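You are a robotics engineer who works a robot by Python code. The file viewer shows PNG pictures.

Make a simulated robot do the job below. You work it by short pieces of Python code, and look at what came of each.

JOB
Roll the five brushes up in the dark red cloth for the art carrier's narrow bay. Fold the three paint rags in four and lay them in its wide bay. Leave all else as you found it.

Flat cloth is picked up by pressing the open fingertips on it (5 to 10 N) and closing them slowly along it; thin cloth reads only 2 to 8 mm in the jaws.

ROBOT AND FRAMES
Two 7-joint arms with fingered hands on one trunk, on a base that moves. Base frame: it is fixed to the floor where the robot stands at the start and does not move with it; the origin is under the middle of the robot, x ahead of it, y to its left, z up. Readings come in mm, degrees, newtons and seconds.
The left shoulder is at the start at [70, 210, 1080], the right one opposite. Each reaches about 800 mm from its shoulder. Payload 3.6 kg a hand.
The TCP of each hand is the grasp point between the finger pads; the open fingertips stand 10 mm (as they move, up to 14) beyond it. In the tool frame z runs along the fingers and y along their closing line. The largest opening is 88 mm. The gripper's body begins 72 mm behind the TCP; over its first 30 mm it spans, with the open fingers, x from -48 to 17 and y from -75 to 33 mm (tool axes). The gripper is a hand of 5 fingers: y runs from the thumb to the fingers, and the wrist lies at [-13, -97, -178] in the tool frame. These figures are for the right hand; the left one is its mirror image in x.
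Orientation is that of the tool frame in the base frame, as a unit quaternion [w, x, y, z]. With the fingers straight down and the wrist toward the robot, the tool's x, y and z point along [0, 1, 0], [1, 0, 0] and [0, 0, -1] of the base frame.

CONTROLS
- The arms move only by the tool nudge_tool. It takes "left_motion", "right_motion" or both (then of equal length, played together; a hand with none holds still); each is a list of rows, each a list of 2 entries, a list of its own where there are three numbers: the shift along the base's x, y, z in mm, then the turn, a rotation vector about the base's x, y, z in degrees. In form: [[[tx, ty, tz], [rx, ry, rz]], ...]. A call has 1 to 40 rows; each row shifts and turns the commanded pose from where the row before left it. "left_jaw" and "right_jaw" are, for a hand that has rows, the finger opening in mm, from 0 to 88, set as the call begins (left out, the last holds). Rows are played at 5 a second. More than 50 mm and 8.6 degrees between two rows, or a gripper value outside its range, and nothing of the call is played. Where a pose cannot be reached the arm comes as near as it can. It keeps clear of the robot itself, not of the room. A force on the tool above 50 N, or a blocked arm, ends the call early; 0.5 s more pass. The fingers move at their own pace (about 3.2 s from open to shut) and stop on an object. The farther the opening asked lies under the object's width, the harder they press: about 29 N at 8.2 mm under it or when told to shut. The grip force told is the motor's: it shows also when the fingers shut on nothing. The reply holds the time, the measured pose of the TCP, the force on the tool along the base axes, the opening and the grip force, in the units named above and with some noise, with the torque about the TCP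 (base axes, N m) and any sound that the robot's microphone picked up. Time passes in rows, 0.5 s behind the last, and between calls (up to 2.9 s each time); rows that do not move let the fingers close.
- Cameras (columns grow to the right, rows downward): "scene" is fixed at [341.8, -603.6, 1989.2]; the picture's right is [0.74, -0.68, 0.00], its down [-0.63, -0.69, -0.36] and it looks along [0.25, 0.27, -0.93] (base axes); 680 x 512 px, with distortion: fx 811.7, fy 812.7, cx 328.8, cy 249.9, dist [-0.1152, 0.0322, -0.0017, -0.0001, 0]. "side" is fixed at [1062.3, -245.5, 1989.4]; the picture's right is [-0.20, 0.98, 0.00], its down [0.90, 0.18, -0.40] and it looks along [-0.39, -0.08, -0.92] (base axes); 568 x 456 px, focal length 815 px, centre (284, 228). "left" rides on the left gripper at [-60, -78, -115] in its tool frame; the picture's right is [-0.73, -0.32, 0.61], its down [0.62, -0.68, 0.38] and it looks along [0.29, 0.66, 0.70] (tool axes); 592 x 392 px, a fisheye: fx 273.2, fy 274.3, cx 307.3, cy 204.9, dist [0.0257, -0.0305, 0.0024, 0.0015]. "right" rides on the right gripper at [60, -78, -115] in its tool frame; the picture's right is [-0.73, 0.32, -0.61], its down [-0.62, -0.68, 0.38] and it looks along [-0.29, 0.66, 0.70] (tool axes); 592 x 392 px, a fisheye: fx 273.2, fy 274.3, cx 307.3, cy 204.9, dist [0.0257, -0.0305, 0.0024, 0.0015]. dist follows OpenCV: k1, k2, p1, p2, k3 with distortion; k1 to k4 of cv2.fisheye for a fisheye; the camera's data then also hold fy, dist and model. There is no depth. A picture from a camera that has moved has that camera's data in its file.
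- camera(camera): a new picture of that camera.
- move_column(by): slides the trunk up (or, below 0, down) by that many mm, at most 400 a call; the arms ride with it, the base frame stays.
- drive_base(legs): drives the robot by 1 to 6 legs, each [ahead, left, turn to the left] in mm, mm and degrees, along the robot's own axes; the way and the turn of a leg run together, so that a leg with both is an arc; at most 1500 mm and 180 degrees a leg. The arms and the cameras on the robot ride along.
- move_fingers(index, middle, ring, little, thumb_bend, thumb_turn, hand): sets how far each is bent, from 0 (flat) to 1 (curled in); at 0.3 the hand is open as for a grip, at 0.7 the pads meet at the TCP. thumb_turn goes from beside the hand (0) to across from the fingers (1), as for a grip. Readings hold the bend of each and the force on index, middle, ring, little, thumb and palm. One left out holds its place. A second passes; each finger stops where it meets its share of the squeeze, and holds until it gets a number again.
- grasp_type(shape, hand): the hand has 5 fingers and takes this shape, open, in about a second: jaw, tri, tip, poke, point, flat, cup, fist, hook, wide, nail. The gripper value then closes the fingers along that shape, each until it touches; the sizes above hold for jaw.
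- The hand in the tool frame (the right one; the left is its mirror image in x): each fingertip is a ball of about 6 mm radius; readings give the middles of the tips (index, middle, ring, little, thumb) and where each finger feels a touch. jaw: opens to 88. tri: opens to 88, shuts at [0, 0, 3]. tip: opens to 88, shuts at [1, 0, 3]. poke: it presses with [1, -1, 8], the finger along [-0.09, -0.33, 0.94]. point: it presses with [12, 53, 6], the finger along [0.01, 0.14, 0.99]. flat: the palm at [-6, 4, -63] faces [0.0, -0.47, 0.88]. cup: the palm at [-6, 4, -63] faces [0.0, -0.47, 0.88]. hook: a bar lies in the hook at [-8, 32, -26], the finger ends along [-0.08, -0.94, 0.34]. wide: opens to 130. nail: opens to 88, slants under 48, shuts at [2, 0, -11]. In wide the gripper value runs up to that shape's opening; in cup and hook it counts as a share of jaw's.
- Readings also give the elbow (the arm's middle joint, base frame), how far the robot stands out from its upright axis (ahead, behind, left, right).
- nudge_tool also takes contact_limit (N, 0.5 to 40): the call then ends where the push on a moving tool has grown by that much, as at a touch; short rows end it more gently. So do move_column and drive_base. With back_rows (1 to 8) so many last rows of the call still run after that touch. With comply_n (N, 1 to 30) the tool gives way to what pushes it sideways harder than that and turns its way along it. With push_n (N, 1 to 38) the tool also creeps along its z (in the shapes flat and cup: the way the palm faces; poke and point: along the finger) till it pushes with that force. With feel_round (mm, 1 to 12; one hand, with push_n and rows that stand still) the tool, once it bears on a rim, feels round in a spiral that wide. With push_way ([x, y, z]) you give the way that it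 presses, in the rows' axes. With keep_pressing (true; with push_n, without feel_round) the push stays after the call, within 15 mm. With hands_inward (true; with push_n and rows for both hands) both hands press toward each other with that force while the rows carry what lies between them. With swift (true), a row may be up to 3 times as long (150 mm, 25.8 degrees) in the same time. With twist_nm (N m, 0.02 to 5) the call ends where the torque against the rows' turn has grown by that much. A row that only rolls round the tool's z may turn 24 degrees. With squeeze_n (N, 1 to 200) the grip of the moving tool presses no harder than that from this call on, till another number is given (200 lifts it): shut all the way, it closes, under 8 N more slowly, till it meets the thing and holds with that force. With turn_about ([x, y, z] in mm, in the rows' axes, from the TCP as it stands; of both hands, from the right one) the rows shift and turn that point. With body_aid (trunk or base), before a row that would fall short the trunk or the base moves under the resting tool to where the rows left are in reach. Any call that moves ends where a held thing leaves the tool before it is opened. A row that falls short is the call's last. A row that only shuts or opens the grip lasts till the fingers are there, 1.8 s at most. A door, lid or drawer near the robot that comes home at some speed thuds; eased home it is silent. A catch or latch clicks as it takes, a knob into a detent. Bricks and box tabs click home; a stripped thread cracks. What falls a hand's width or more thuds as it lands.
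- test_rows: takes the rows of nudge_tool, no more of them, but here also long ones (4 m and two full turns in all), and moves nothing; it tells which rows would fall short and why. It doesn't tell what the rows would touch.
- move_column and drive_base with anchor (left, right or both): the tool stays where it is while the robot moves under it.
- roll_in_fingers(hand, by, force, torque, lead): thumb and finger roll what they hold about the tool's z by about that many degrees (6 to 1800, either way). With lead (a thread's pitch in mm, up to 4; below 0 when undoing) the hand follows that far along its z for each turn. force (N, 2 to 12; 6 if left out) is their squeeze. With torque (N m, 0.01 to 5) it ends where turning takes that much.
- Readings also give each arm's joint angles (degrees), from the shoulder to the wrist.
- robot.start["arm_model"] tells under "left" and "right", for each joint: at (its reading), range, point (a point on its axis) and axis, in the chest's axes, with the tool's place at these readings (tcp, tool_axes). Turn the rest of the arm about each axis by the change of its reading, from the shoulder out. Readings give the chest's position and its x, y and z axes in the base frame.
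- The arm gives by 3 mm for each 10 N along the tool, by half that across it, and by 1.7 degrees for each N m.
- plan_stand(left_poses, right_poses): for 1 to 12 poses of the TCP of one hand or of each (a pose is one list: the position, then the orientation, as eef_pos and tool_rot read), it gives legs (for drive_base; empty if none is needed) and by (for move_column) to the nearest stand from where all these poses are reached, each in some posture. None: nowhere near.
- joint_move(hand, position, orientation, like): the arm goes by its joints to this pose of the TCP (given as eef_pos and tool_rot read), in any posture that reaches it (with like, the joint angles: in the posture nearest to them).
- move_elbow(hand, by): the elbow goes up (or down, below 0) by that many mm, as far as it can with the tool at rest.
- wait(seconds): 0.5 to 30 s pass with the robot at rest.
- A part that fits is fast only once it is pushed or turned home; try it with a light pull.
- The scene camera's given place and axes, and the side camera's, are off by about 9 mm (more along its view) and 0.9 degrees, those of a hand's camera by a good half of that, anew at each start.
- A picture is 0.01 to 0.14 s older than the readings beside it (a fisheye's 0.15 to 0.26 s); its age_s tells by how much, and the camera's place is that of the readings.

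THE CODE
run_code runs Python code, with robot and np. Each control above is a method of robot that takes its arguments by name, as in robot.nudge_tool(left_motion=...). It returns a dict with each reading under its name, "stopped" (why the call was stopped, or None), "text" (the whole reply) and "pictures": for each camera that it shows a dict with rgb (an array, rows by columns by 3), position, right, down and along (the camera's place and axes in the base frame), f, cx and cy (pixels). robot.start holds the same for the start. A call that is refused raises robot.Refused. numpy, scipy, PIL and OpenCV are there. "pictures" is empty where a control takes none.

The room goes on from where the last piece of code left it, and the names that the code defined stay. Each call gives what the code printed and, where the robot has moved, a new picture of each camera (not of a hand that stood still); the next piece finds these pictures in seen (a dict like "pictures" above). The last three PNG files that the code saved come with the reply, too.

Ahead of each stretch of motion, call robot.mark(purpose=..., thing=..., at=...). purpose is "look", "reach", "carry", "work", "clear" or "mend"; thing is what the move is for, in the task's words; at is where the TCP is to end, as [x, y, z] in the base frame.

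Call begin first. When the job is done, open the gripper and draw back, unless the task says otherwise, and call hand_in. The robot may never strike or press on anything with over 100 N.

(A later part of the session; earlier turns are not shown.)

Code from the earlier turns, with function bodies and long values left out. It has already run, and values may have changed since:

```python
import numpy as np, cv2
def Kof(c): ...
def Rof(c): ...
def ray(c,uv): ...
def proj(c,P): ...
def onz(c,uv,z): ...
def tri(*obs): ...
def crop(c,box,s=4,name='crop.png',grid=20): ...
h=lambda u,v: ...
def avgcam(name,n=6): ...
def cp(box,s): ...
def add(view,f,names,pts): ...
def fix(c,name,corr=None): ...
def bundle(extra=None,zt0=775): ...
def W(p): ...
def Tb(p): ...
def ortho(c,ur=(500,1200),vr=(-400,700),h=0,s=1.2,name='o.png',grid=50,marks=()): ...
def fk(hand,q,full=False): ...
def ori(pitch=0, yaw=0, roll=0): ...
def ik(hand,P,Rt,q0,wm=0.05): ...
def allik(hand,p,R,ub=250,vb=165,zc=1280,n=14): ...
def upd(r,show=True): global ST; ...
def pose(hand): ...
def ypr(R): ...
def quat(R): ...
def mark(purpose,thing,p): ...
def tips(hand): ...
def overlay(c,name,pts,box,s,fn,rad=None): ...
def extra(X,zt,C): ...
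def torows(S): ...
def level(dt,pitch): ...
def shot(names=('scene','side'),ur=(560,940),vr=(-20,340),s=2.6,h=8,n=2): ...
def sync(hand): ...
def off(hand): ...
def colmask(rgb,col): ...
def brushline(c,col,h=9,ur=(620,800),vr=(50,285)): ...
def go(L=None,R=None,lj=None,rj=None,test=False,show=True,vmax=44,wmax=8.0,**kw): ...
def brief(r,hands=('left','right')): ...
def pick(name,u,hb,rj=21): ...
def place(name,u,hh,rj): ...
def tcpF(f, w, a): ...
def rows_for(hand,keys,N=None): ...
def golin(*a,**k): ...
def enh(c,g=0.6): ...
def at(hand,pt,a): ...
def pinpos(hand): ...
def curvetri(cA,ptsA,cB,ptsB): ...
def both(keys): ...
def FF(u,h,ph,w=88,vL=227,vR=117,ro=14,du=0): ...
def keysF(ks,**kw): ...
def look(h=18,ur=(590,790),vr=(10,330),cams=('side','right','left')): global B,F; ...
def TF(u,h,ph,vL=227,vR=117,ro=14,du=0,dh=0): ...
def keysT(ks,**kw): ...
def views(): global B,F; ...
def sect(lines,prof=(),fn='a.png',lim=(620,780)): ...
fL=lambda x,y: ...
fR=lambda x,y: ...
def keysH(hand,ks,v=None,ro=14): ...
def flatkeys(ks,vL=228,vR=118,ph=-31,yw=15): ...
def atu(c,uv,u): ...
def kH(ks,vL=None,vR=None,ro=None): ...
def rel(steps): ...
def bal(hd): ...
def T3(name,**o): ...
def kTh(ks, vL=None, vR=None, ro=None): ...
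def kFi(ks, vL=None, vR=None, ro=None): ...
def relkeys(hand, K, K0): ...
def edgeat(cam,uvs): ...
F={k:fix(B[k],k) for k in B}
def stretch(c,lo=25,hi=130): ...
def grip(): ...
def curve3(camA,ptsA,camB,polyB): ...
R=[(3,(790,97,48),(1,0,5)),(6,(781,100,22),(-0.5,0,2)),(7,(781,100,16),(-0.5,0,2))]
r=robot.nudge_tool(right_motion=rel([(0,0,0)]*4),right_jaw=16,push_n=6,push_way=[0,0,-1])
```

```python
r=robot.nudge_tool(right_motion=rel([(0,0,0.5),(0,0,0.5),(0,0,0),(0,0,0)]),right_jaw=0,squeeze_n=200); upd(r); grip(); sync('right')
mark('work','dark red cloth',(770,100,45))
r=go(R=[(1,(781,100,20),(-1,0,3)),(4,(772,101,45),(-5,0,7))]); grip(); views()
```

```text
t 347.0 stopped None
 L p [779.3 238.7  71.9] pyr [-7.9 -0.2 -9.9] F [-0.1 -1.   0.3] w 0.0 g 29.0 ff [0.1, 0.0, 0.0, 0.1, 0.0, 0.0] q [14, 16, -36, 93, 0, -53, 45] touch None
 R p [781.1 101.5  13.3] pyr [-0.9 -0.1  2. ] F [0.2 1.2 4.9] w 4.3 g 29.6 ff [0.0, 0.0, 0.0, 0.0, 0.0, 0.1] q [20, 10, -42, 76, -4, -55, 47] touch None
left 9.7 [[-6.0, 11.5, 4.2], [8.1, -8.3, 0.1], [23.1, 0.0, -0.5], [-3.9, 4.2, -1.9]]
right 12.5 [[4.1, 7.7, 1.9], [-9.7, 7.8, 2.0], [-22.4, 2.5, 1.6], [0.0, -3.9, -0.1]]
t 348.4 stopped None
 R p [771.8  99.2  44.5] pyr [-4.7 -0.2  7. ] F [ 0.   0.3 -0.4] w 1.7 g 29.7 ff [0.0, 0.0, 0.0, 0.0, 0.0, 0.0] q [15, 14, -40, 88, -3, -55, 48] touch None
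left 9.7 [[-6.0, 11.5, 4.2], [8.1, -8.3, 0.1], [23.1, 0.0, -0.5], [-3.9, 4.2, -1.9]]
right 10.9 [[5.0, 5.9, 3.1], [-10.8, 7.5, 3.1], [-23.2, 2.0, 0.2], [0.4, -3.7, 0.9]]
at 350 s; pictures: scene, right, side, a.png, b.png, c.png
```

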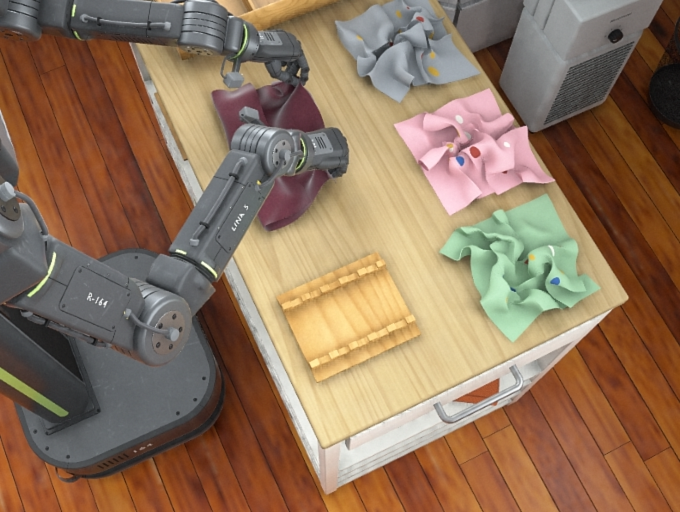

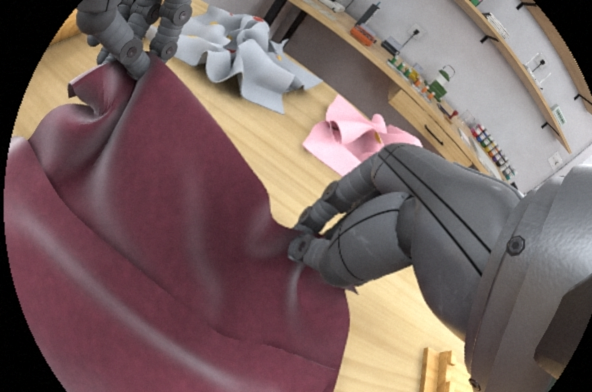

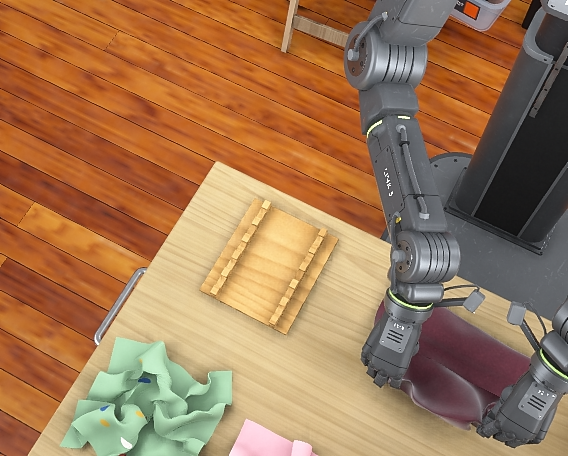

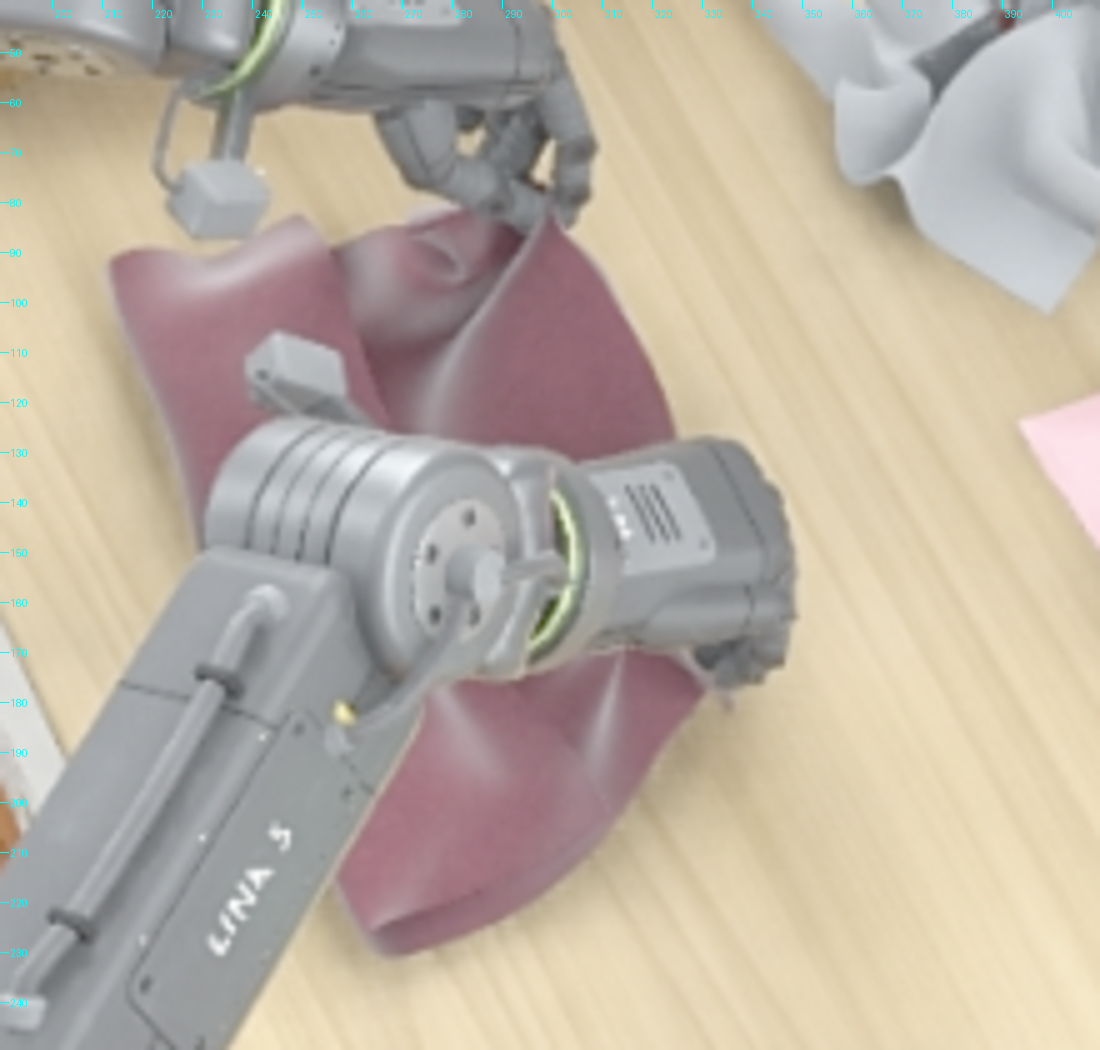

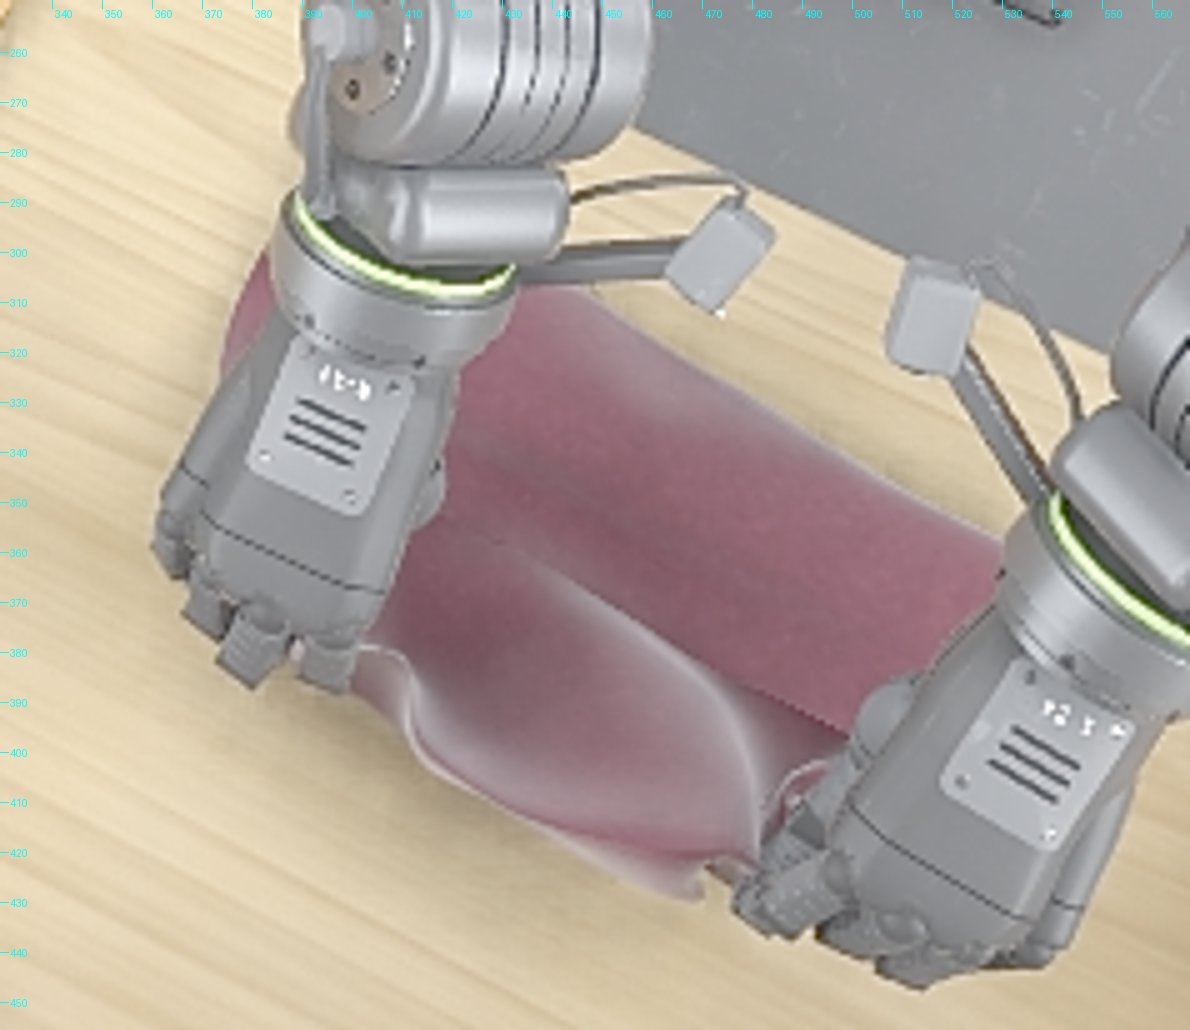

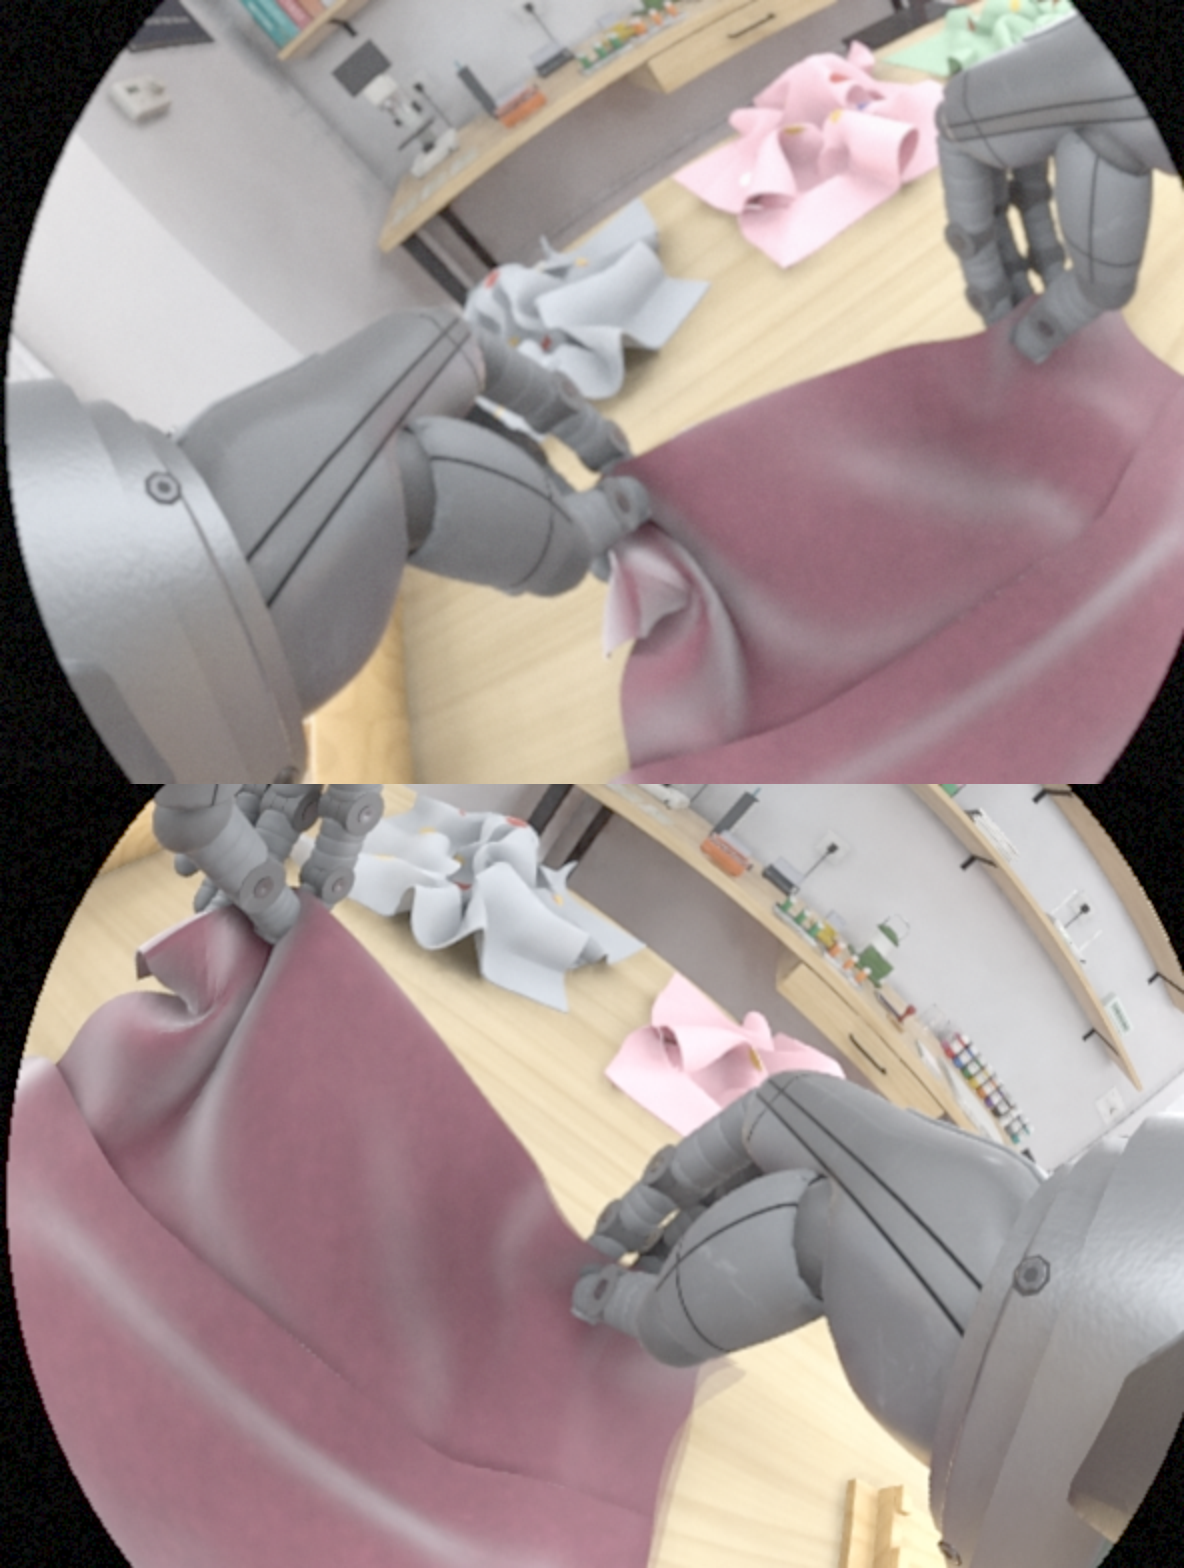

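```python
B={k:avgcam(k,5) for k in ('left','right','scene','side')}; F={k:fix(B[k],k) for k in B}; Fx=F
print('flap edge'); E=curve3('left',[(340,372),(400,352),(450,326),(500,297),(545,262),(565,232)],'right',[(30,142),(45,175),(65,210),(100,240),(150,283),(175,300),(212,328),(235,342),(280,354),(325,366)])
print('wall top'); E=curve3('left',[(430,368),(470,345),(520,316),(560,290),(585,270)],'right',[(10,212),(40,245),(70,275),(110,310),(160,345),(200,372),(230,388)])
ortho(stretch(F['scene'],35,160),(600,880),(0,330),8,3,'a.png',25)
ortho(stretch(F['side'],35,130),(600,880),(0,330),12,3,'b.png',25)
ortho(stretch(F['right'],35,160),(600,880),(0,330),12,3,'c.png',25)
```

```text
flap edge
(340, 372) -> [ 88. 230.] [ 1402.9  1236.4 -2472.5] gap 0.2
(400, 352) -> [ 99. 240.] [ 758.9  246.9 -129.4] gap 0.1
(450, 326) -> [133. 269.] [742.1 187.1 -72.7] gap 0.1
(500, 297) -> [163. 292.] [722.5 151.7  -3.1] gap 0.0
(545, 262) -> [221. 333.] [719.9 109.8  -3.6] gap 0.0
(565, 232) -> [268. 351.] [727.9  72.  -17.2] gap 0.3
wall top
(430, 368) -> [183. 361.] [654.  178.7 429. ] gap 0.0
(470, 345) -> [224. 385.] [658.9 214.1 400.4] gap 0.0
(520, 316) -> [230. 388.] [ 601.2  435.4 1066.2] gap 4.8
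(560, 290) -> [230. 388.] [ 708.7   30.1 -191.9] gap 1.9
(585, 270) -> [230. 388.] [692.5  92.7   3.1] gap 1.3
at 350 s; pictures: a.png, b.png, c.png
```

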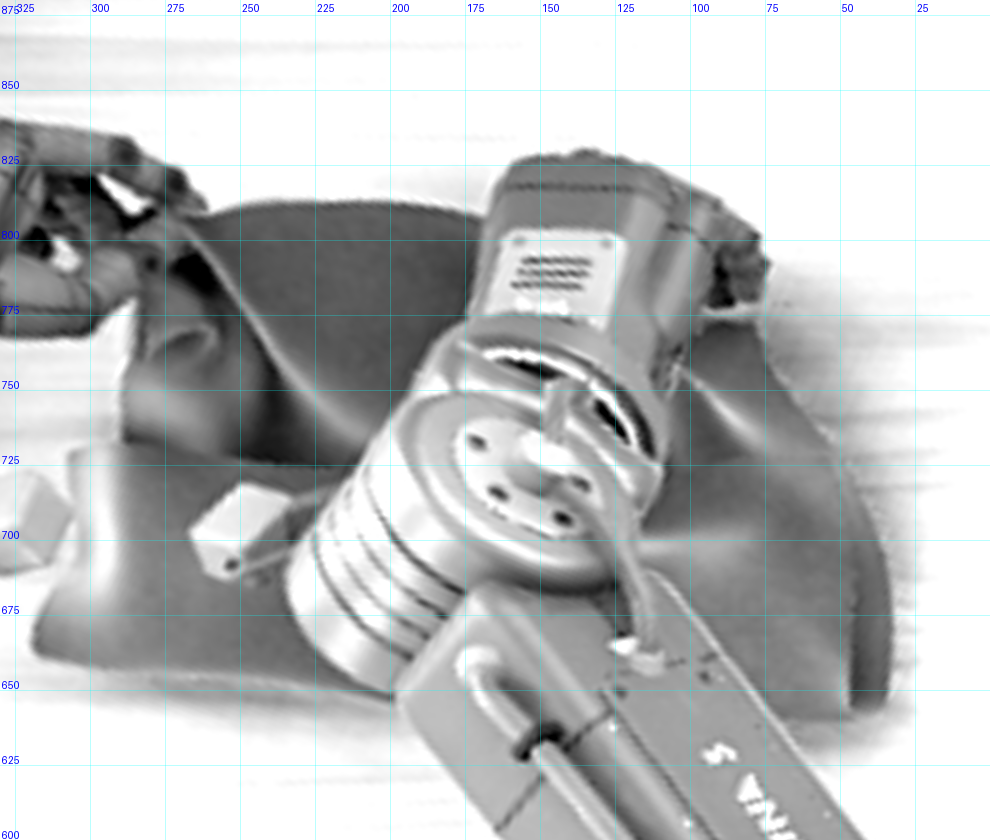

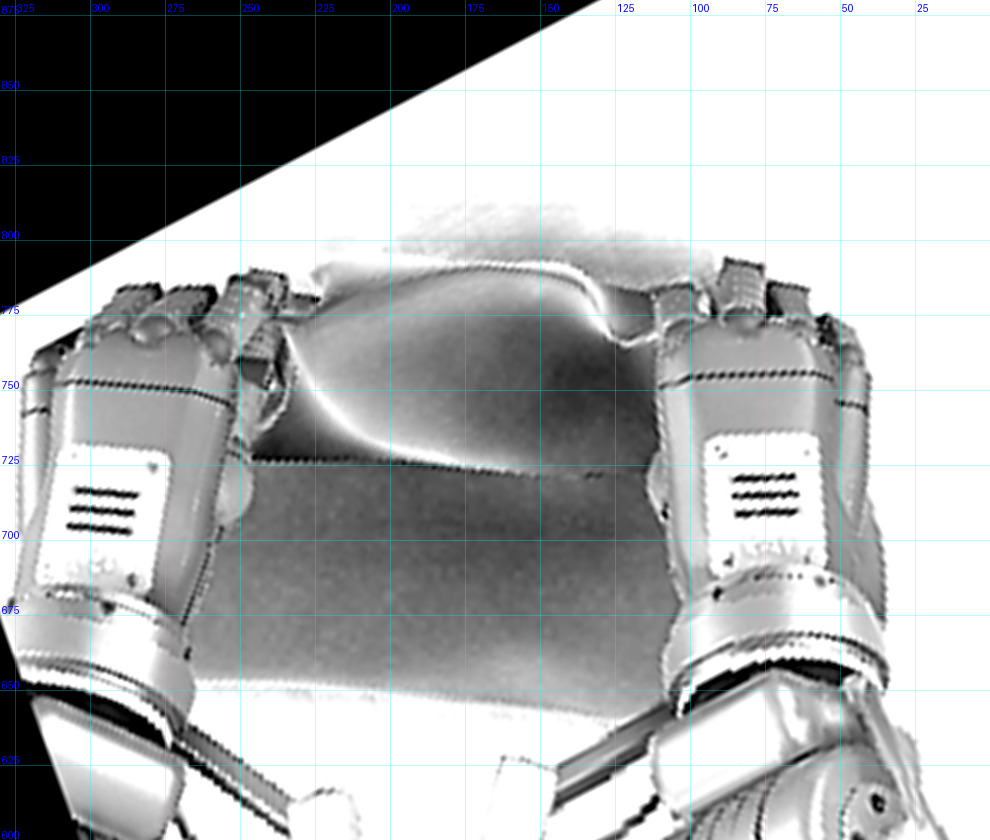

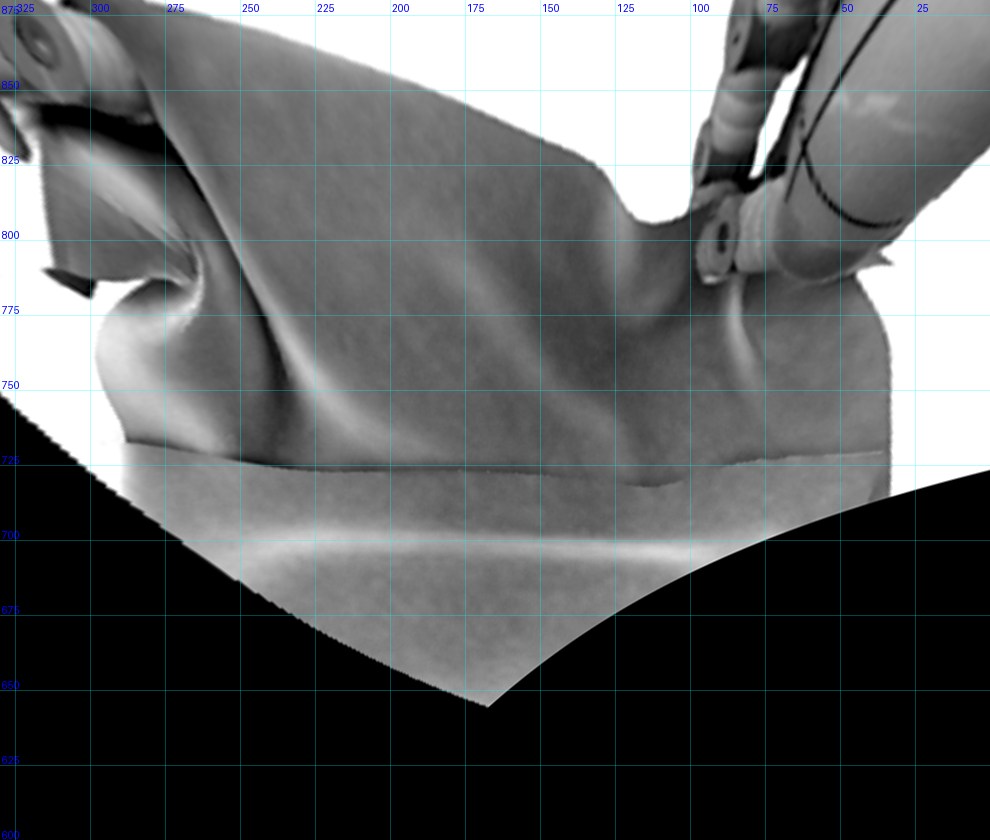

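```python
L=[(3,(752,243,92),(-14,0,-8)),(6,(715,249,106),(-22,0,-6)),(9,(678,253,103),(-29,0,-4))]
R=[(3,(752,100,76),(-13,0,7)),(6,(716,101,93),(-22,0,6)),(9,(680,101,91),(-29,0,4))]
L2=[(12,(645,255,84),(-33,0,-3)),(15,(624,256,52),(-36,0,-2)),(17,(619,256,28),(-36,0,-2))]
R2=[(12,(650,102,74),(-33,0,3)),(15,(630,102,48),(-36,0,2)),(17,(626,102,28),(-36,0,2))]
r=go(L=L+L2,R=R+R2,test=True)
if 'every row' in r['text']:
    mark('work','dark red cloth',(679,177,97))
    r=go(L=L,R=R); grip(); views()
```

```text
17 every row is in reach
left fingertips at the last pose, as now bent (base frame): [[677.0, 51.0, 828.0], [663.0, 70.0, 818.0], [673.0, 83.0, 822.0], [673.0, 97.0, 831.0], [668.0, 56.0, 828.0]]
right fingertips at the last pose, as now bent (base frame): [[638.0, -87.0, 826.0], [625.0, -100.0, 823.0], [621.0, -113.0, 822.0], [612.0, -123.0, 832.0], [628.0, -88.0, 825.0]]
t 352.1 stopped None
 L p [677.3 253.2 102.7] pyr [-28.9  -0.1  -3.8] F [ 0.8 -0.1  0.9] w 0.0 g 29.2 ff [0.0, 0.0, 0.0, 0.1, 0.0, 0.0] q [-14, 18, -34, 114, -43, -43, 61] touch None
 R p [680.1  99.8  90.8] pyr [-28.6  -0.    4. ] F [-0.9 -0.3 -0.1] w 0.0 g 29.3 ff [0.1, 0.0, 0.0, 0.1, 0.1, 0.1] q [-10, 17, -40, 110, -47, -46, 66] touch None
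left 9.7 [[-6.0, 11.5, 4.2], [8.0, -9.4, -1.1], [23.1, 0.0, -0.5], [-3.9, 4.2, -1.9]]
right 9.6 [[5.7, 9.1, 4.2], [-9.1, 1.1, 0.2], [-23.0, -0.2, 1.3], [2.8, 1.2, -0.4]]
at 352 s; pictures: scene, right, left, side, a.png, b.png, c.png
```

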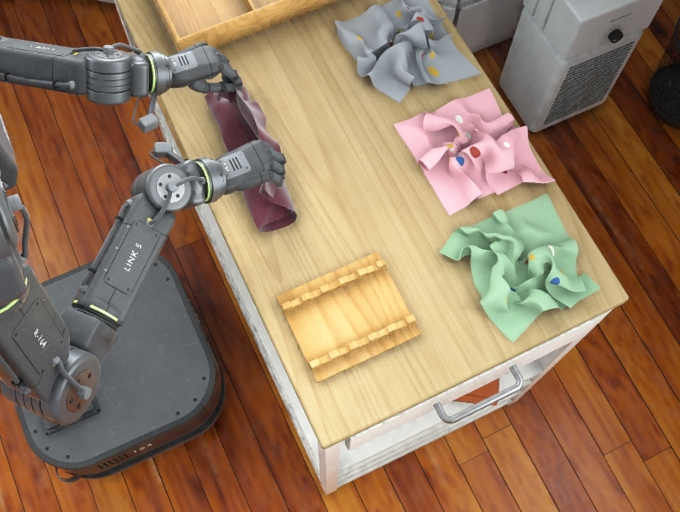

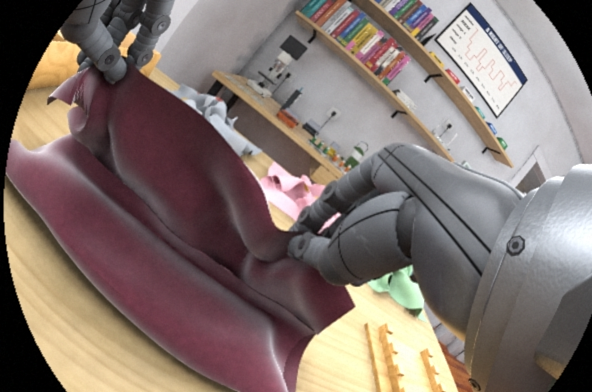

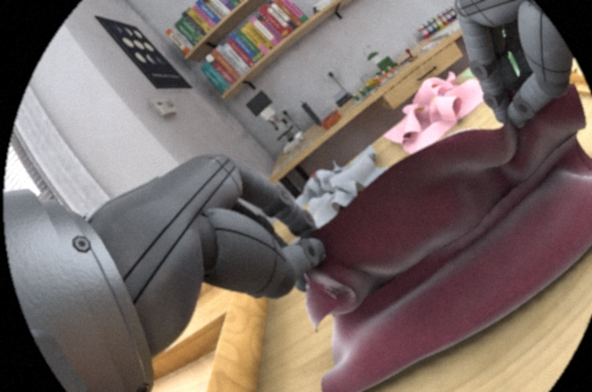

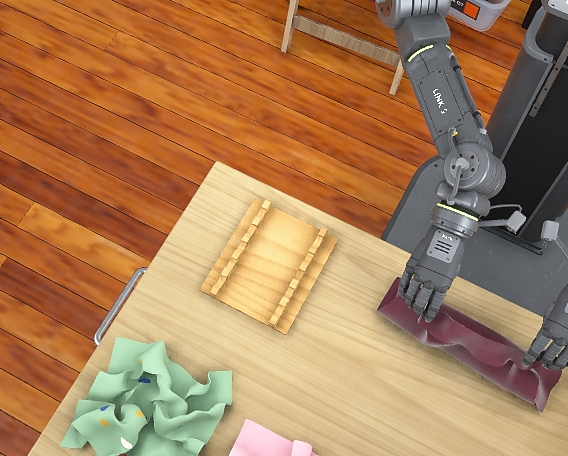

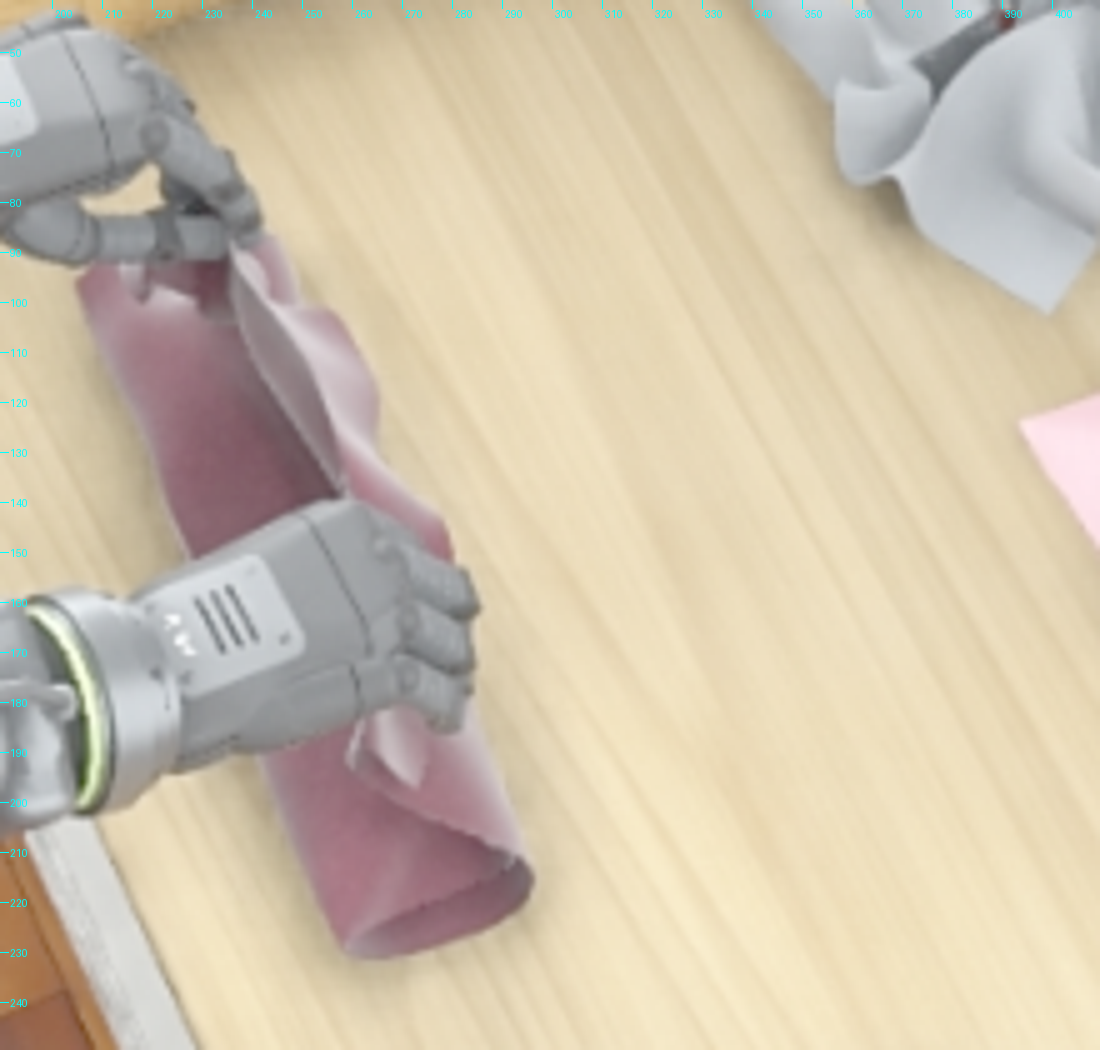

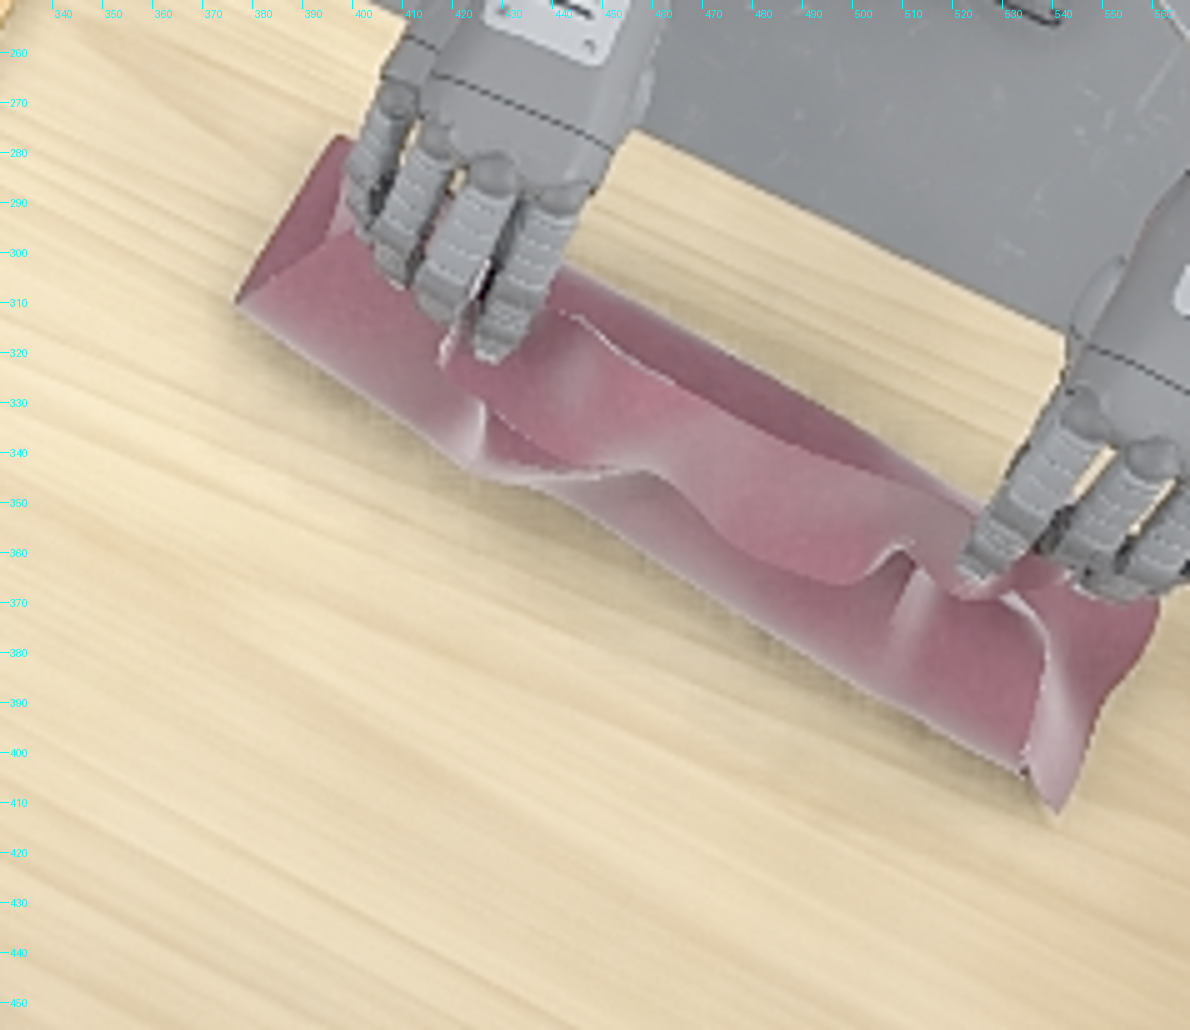

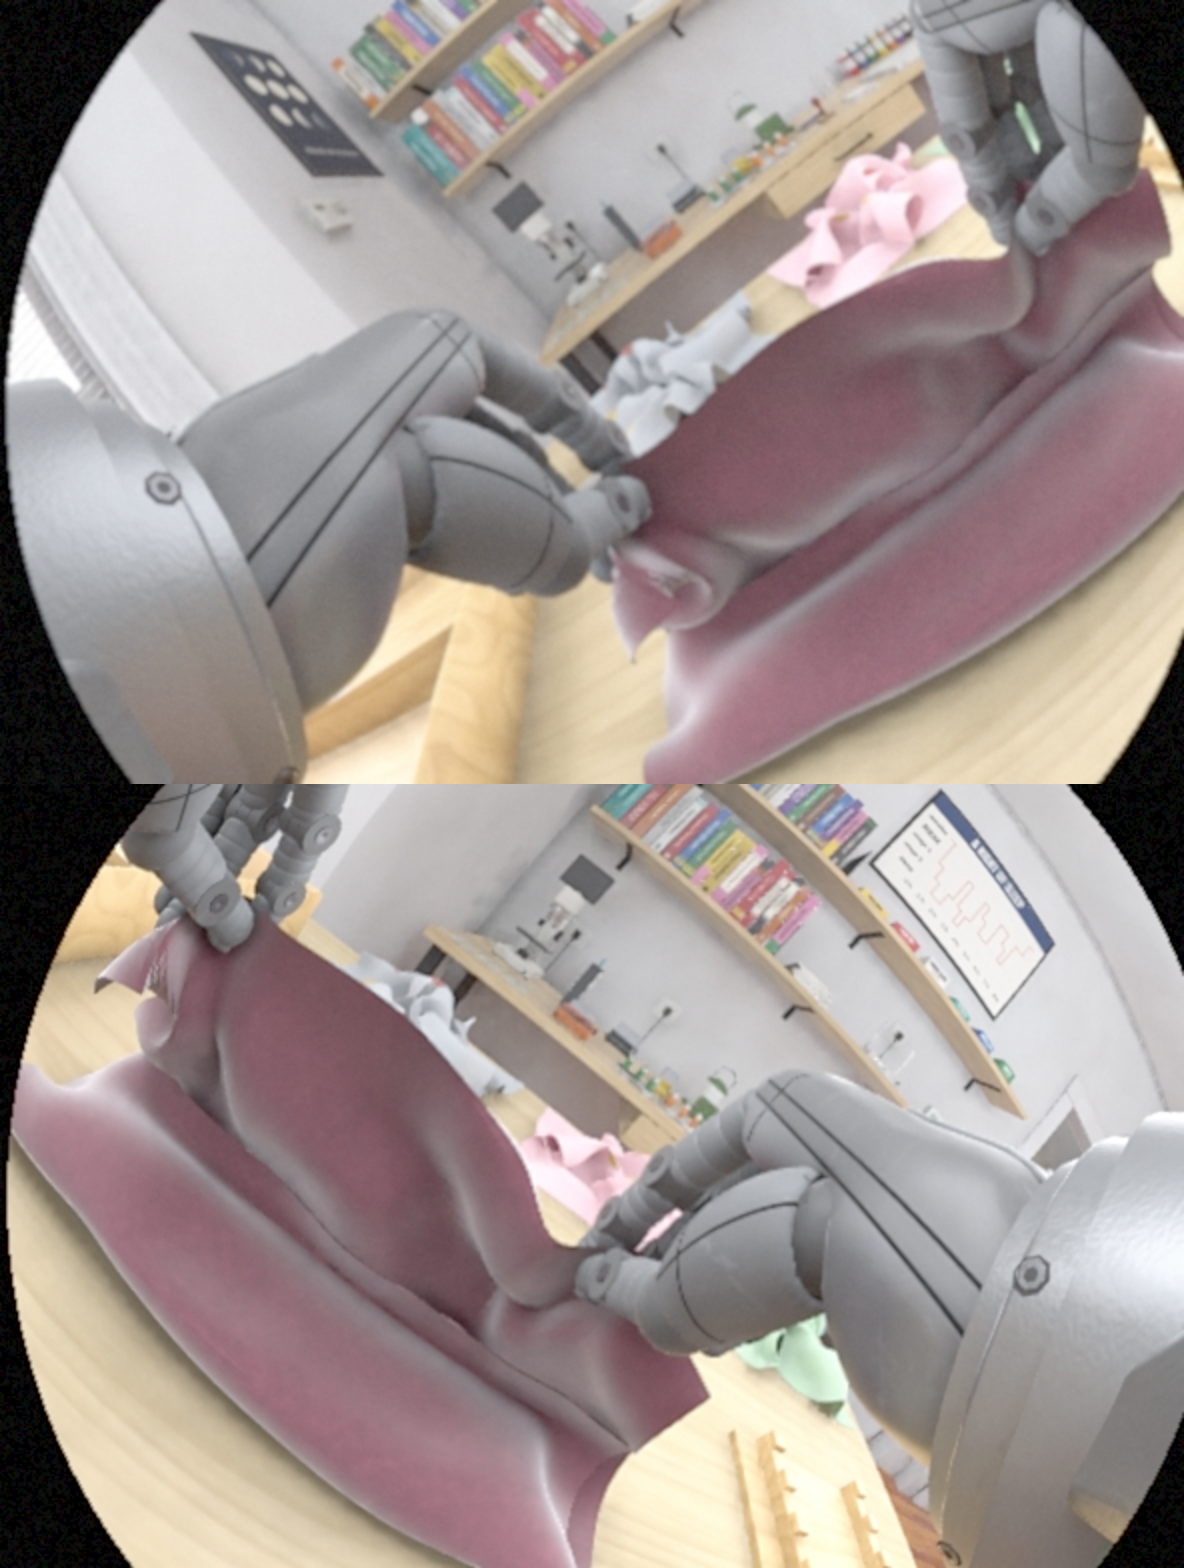

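```python
Fx=F
ortho(stretch(F['scene'],35,160),(560,780),(0,340),12,3,'a.png',25)
ortho(stretch(F['side'],35,160),(560,780),(0,340),12,3,'b.png',25)
sect([('side',(420,341)),('side',(470,370)),('side',(520,398)),('side',(450,306)),('side',(490,329)),('left',(400,378)),('left',(500,320)),('right',(60,247)),('right',(140,338)),('right',(190,270)),('left',(440,250)),('right',(130,190))],fn='c.png',lim=(600,760))
T3('R flap corner',scene=(292,211),right=(316,334))
T3('R far bottom',scene=(296,217),side=(377,310))
```

```text
R flap corner [686.7  39.5  35.9] [0.1, 0.1]
R far bottom [690.2  34.8  19.4] [0.6, 0.6]
at 352 s; pictures: a.png, b.png, c.png
```

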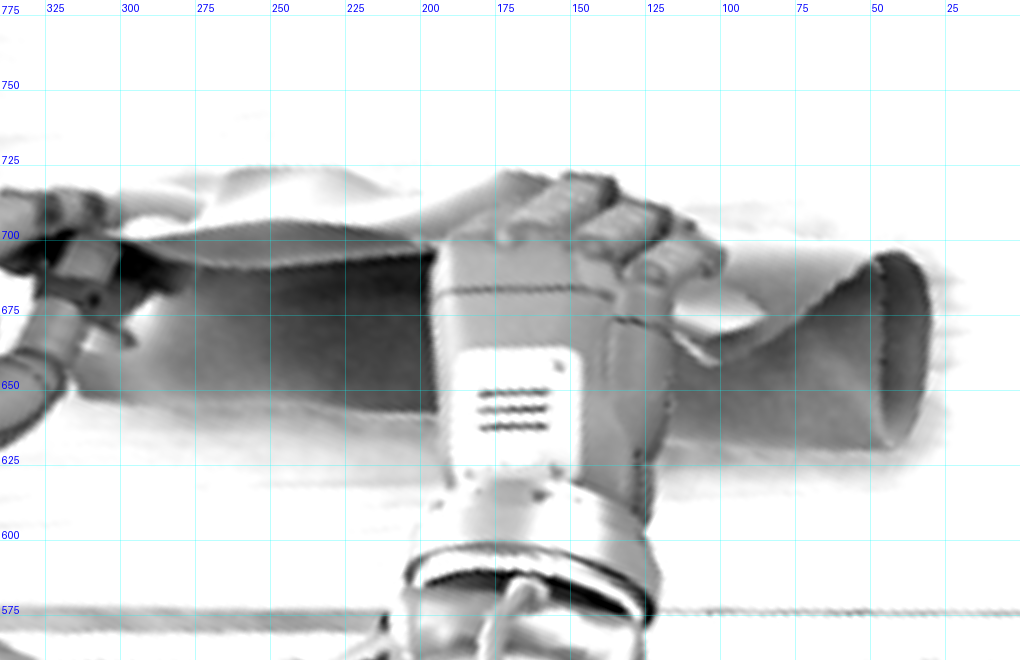

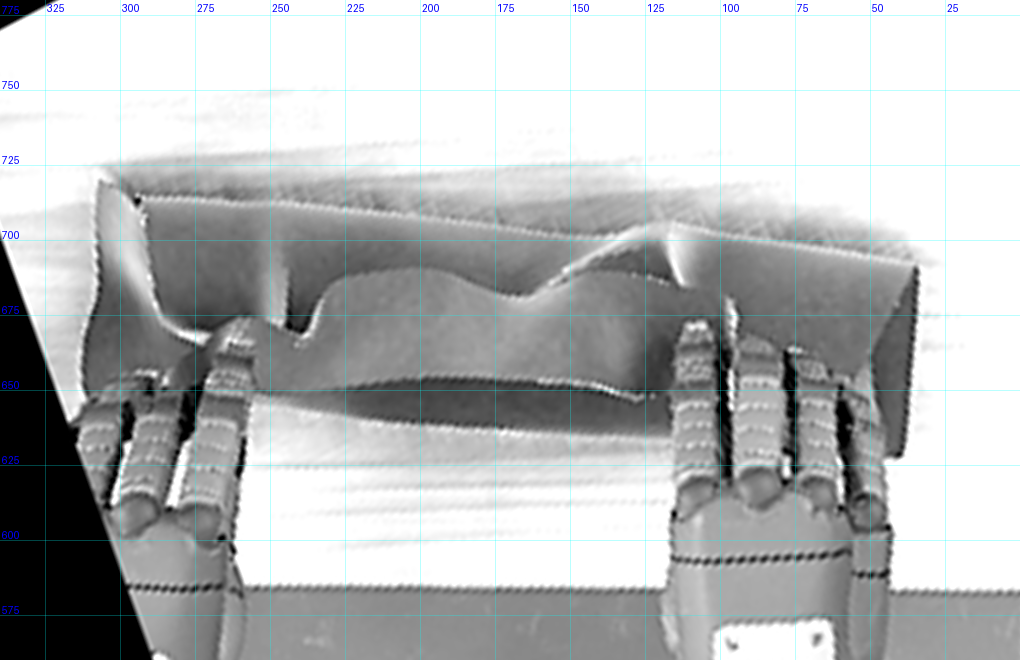

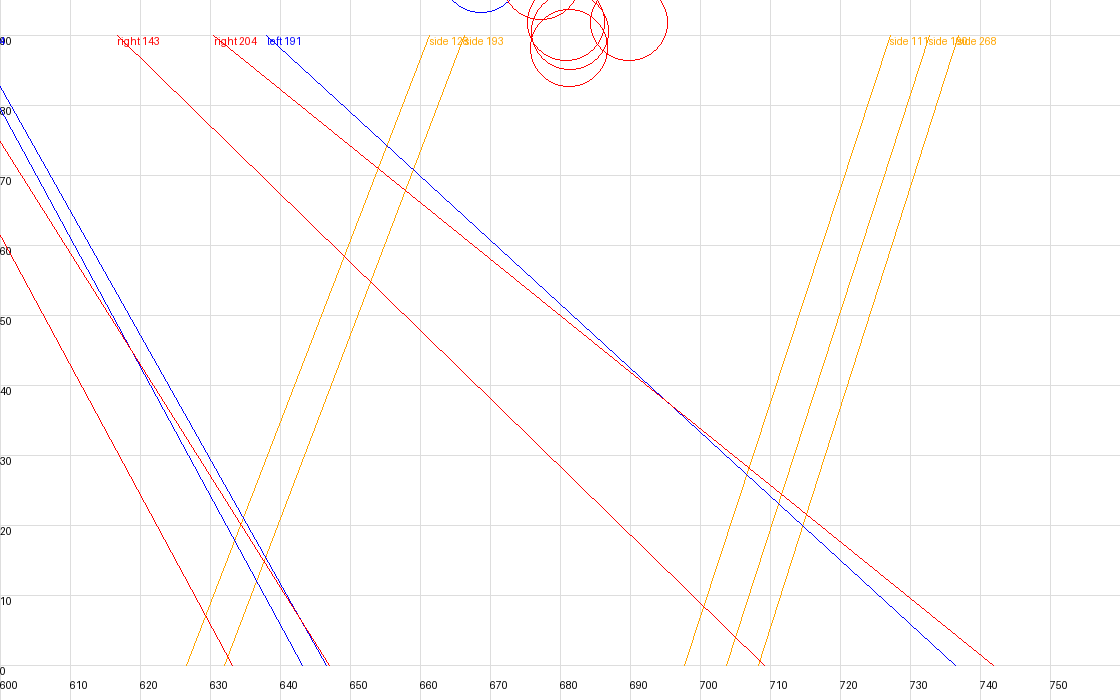

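```python
L=[(3,(650,255,90),(-33,0,-3)),(6,(627,256,58),(-36,0,-2)),(9,(616,257,24),(-36,0,-2))]
R=[(3,(652,100,79),(-33,0,3)),(6,(628,100,53),(-36,0,2)),(9,(615,100,24),(-36,0,2))]
r=go(L=L,R=R,test=True)
if 'every row' in r['text']:
    mark('work','dark red cloth',(616,178,24))
    r=go(L=L,R=R); grip(); views()
```

```text
9 every row is in reach
left fingertips at the last pose, as now bent (base frame): [[674.0, 53.0, 824.0], [660.0, 73.0, 815.0], [671.0, 85.0, 818.0], [670.0, 99.0, 827.0], [665.0, 58.0, 824.0]]
right fingertips at the last pose, as now bent (base frame): [[627.0, -86.0, 822.0], [614.0, -99.0, 819.0], [609.0, -111.0, 818.0], [601.0, -121.0, 828.0], [617.0, -86.0, 821.0]]
t 354.6 stopped None
 L p [614.8 257.7  25.8] pyr [-36.2  -0.3  -1.6] F [1.  1.1 3.7] w 0.0 g 29.3 ff [0.1, 0.0, 0.0, 0.1, 0.1, 0.1] q [-24, 14, -33, 98, -91, -33, 101] touch None
 R p [613.4  98.4  24.6] pyr [-35.8   0.2   2.1] F [-0.7 -0.3  1.1] w 0.0 g 28.9 ff [0.0, 0.1, 0.0, 0.0, 0.1, 0.0] q [-20, 15, -42, 96, -87, -40, 100] touch None
left 9.7 [[-6.0, 11.5, 4.2], [8.0, -9.4, -1.1], [23.1, 0.0, -0.5], [-3.9, 4.2, -1.9]]
right 9.6 [[5.7, 9.1, 4.2], [-9.1, 1.1, 0.2], [-23.0, -0.2, 1.3], [2.8, 1.2, -0.4]]
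at 355 s; pictures: scene, right, left, side, a.png, b.png, c.png
```

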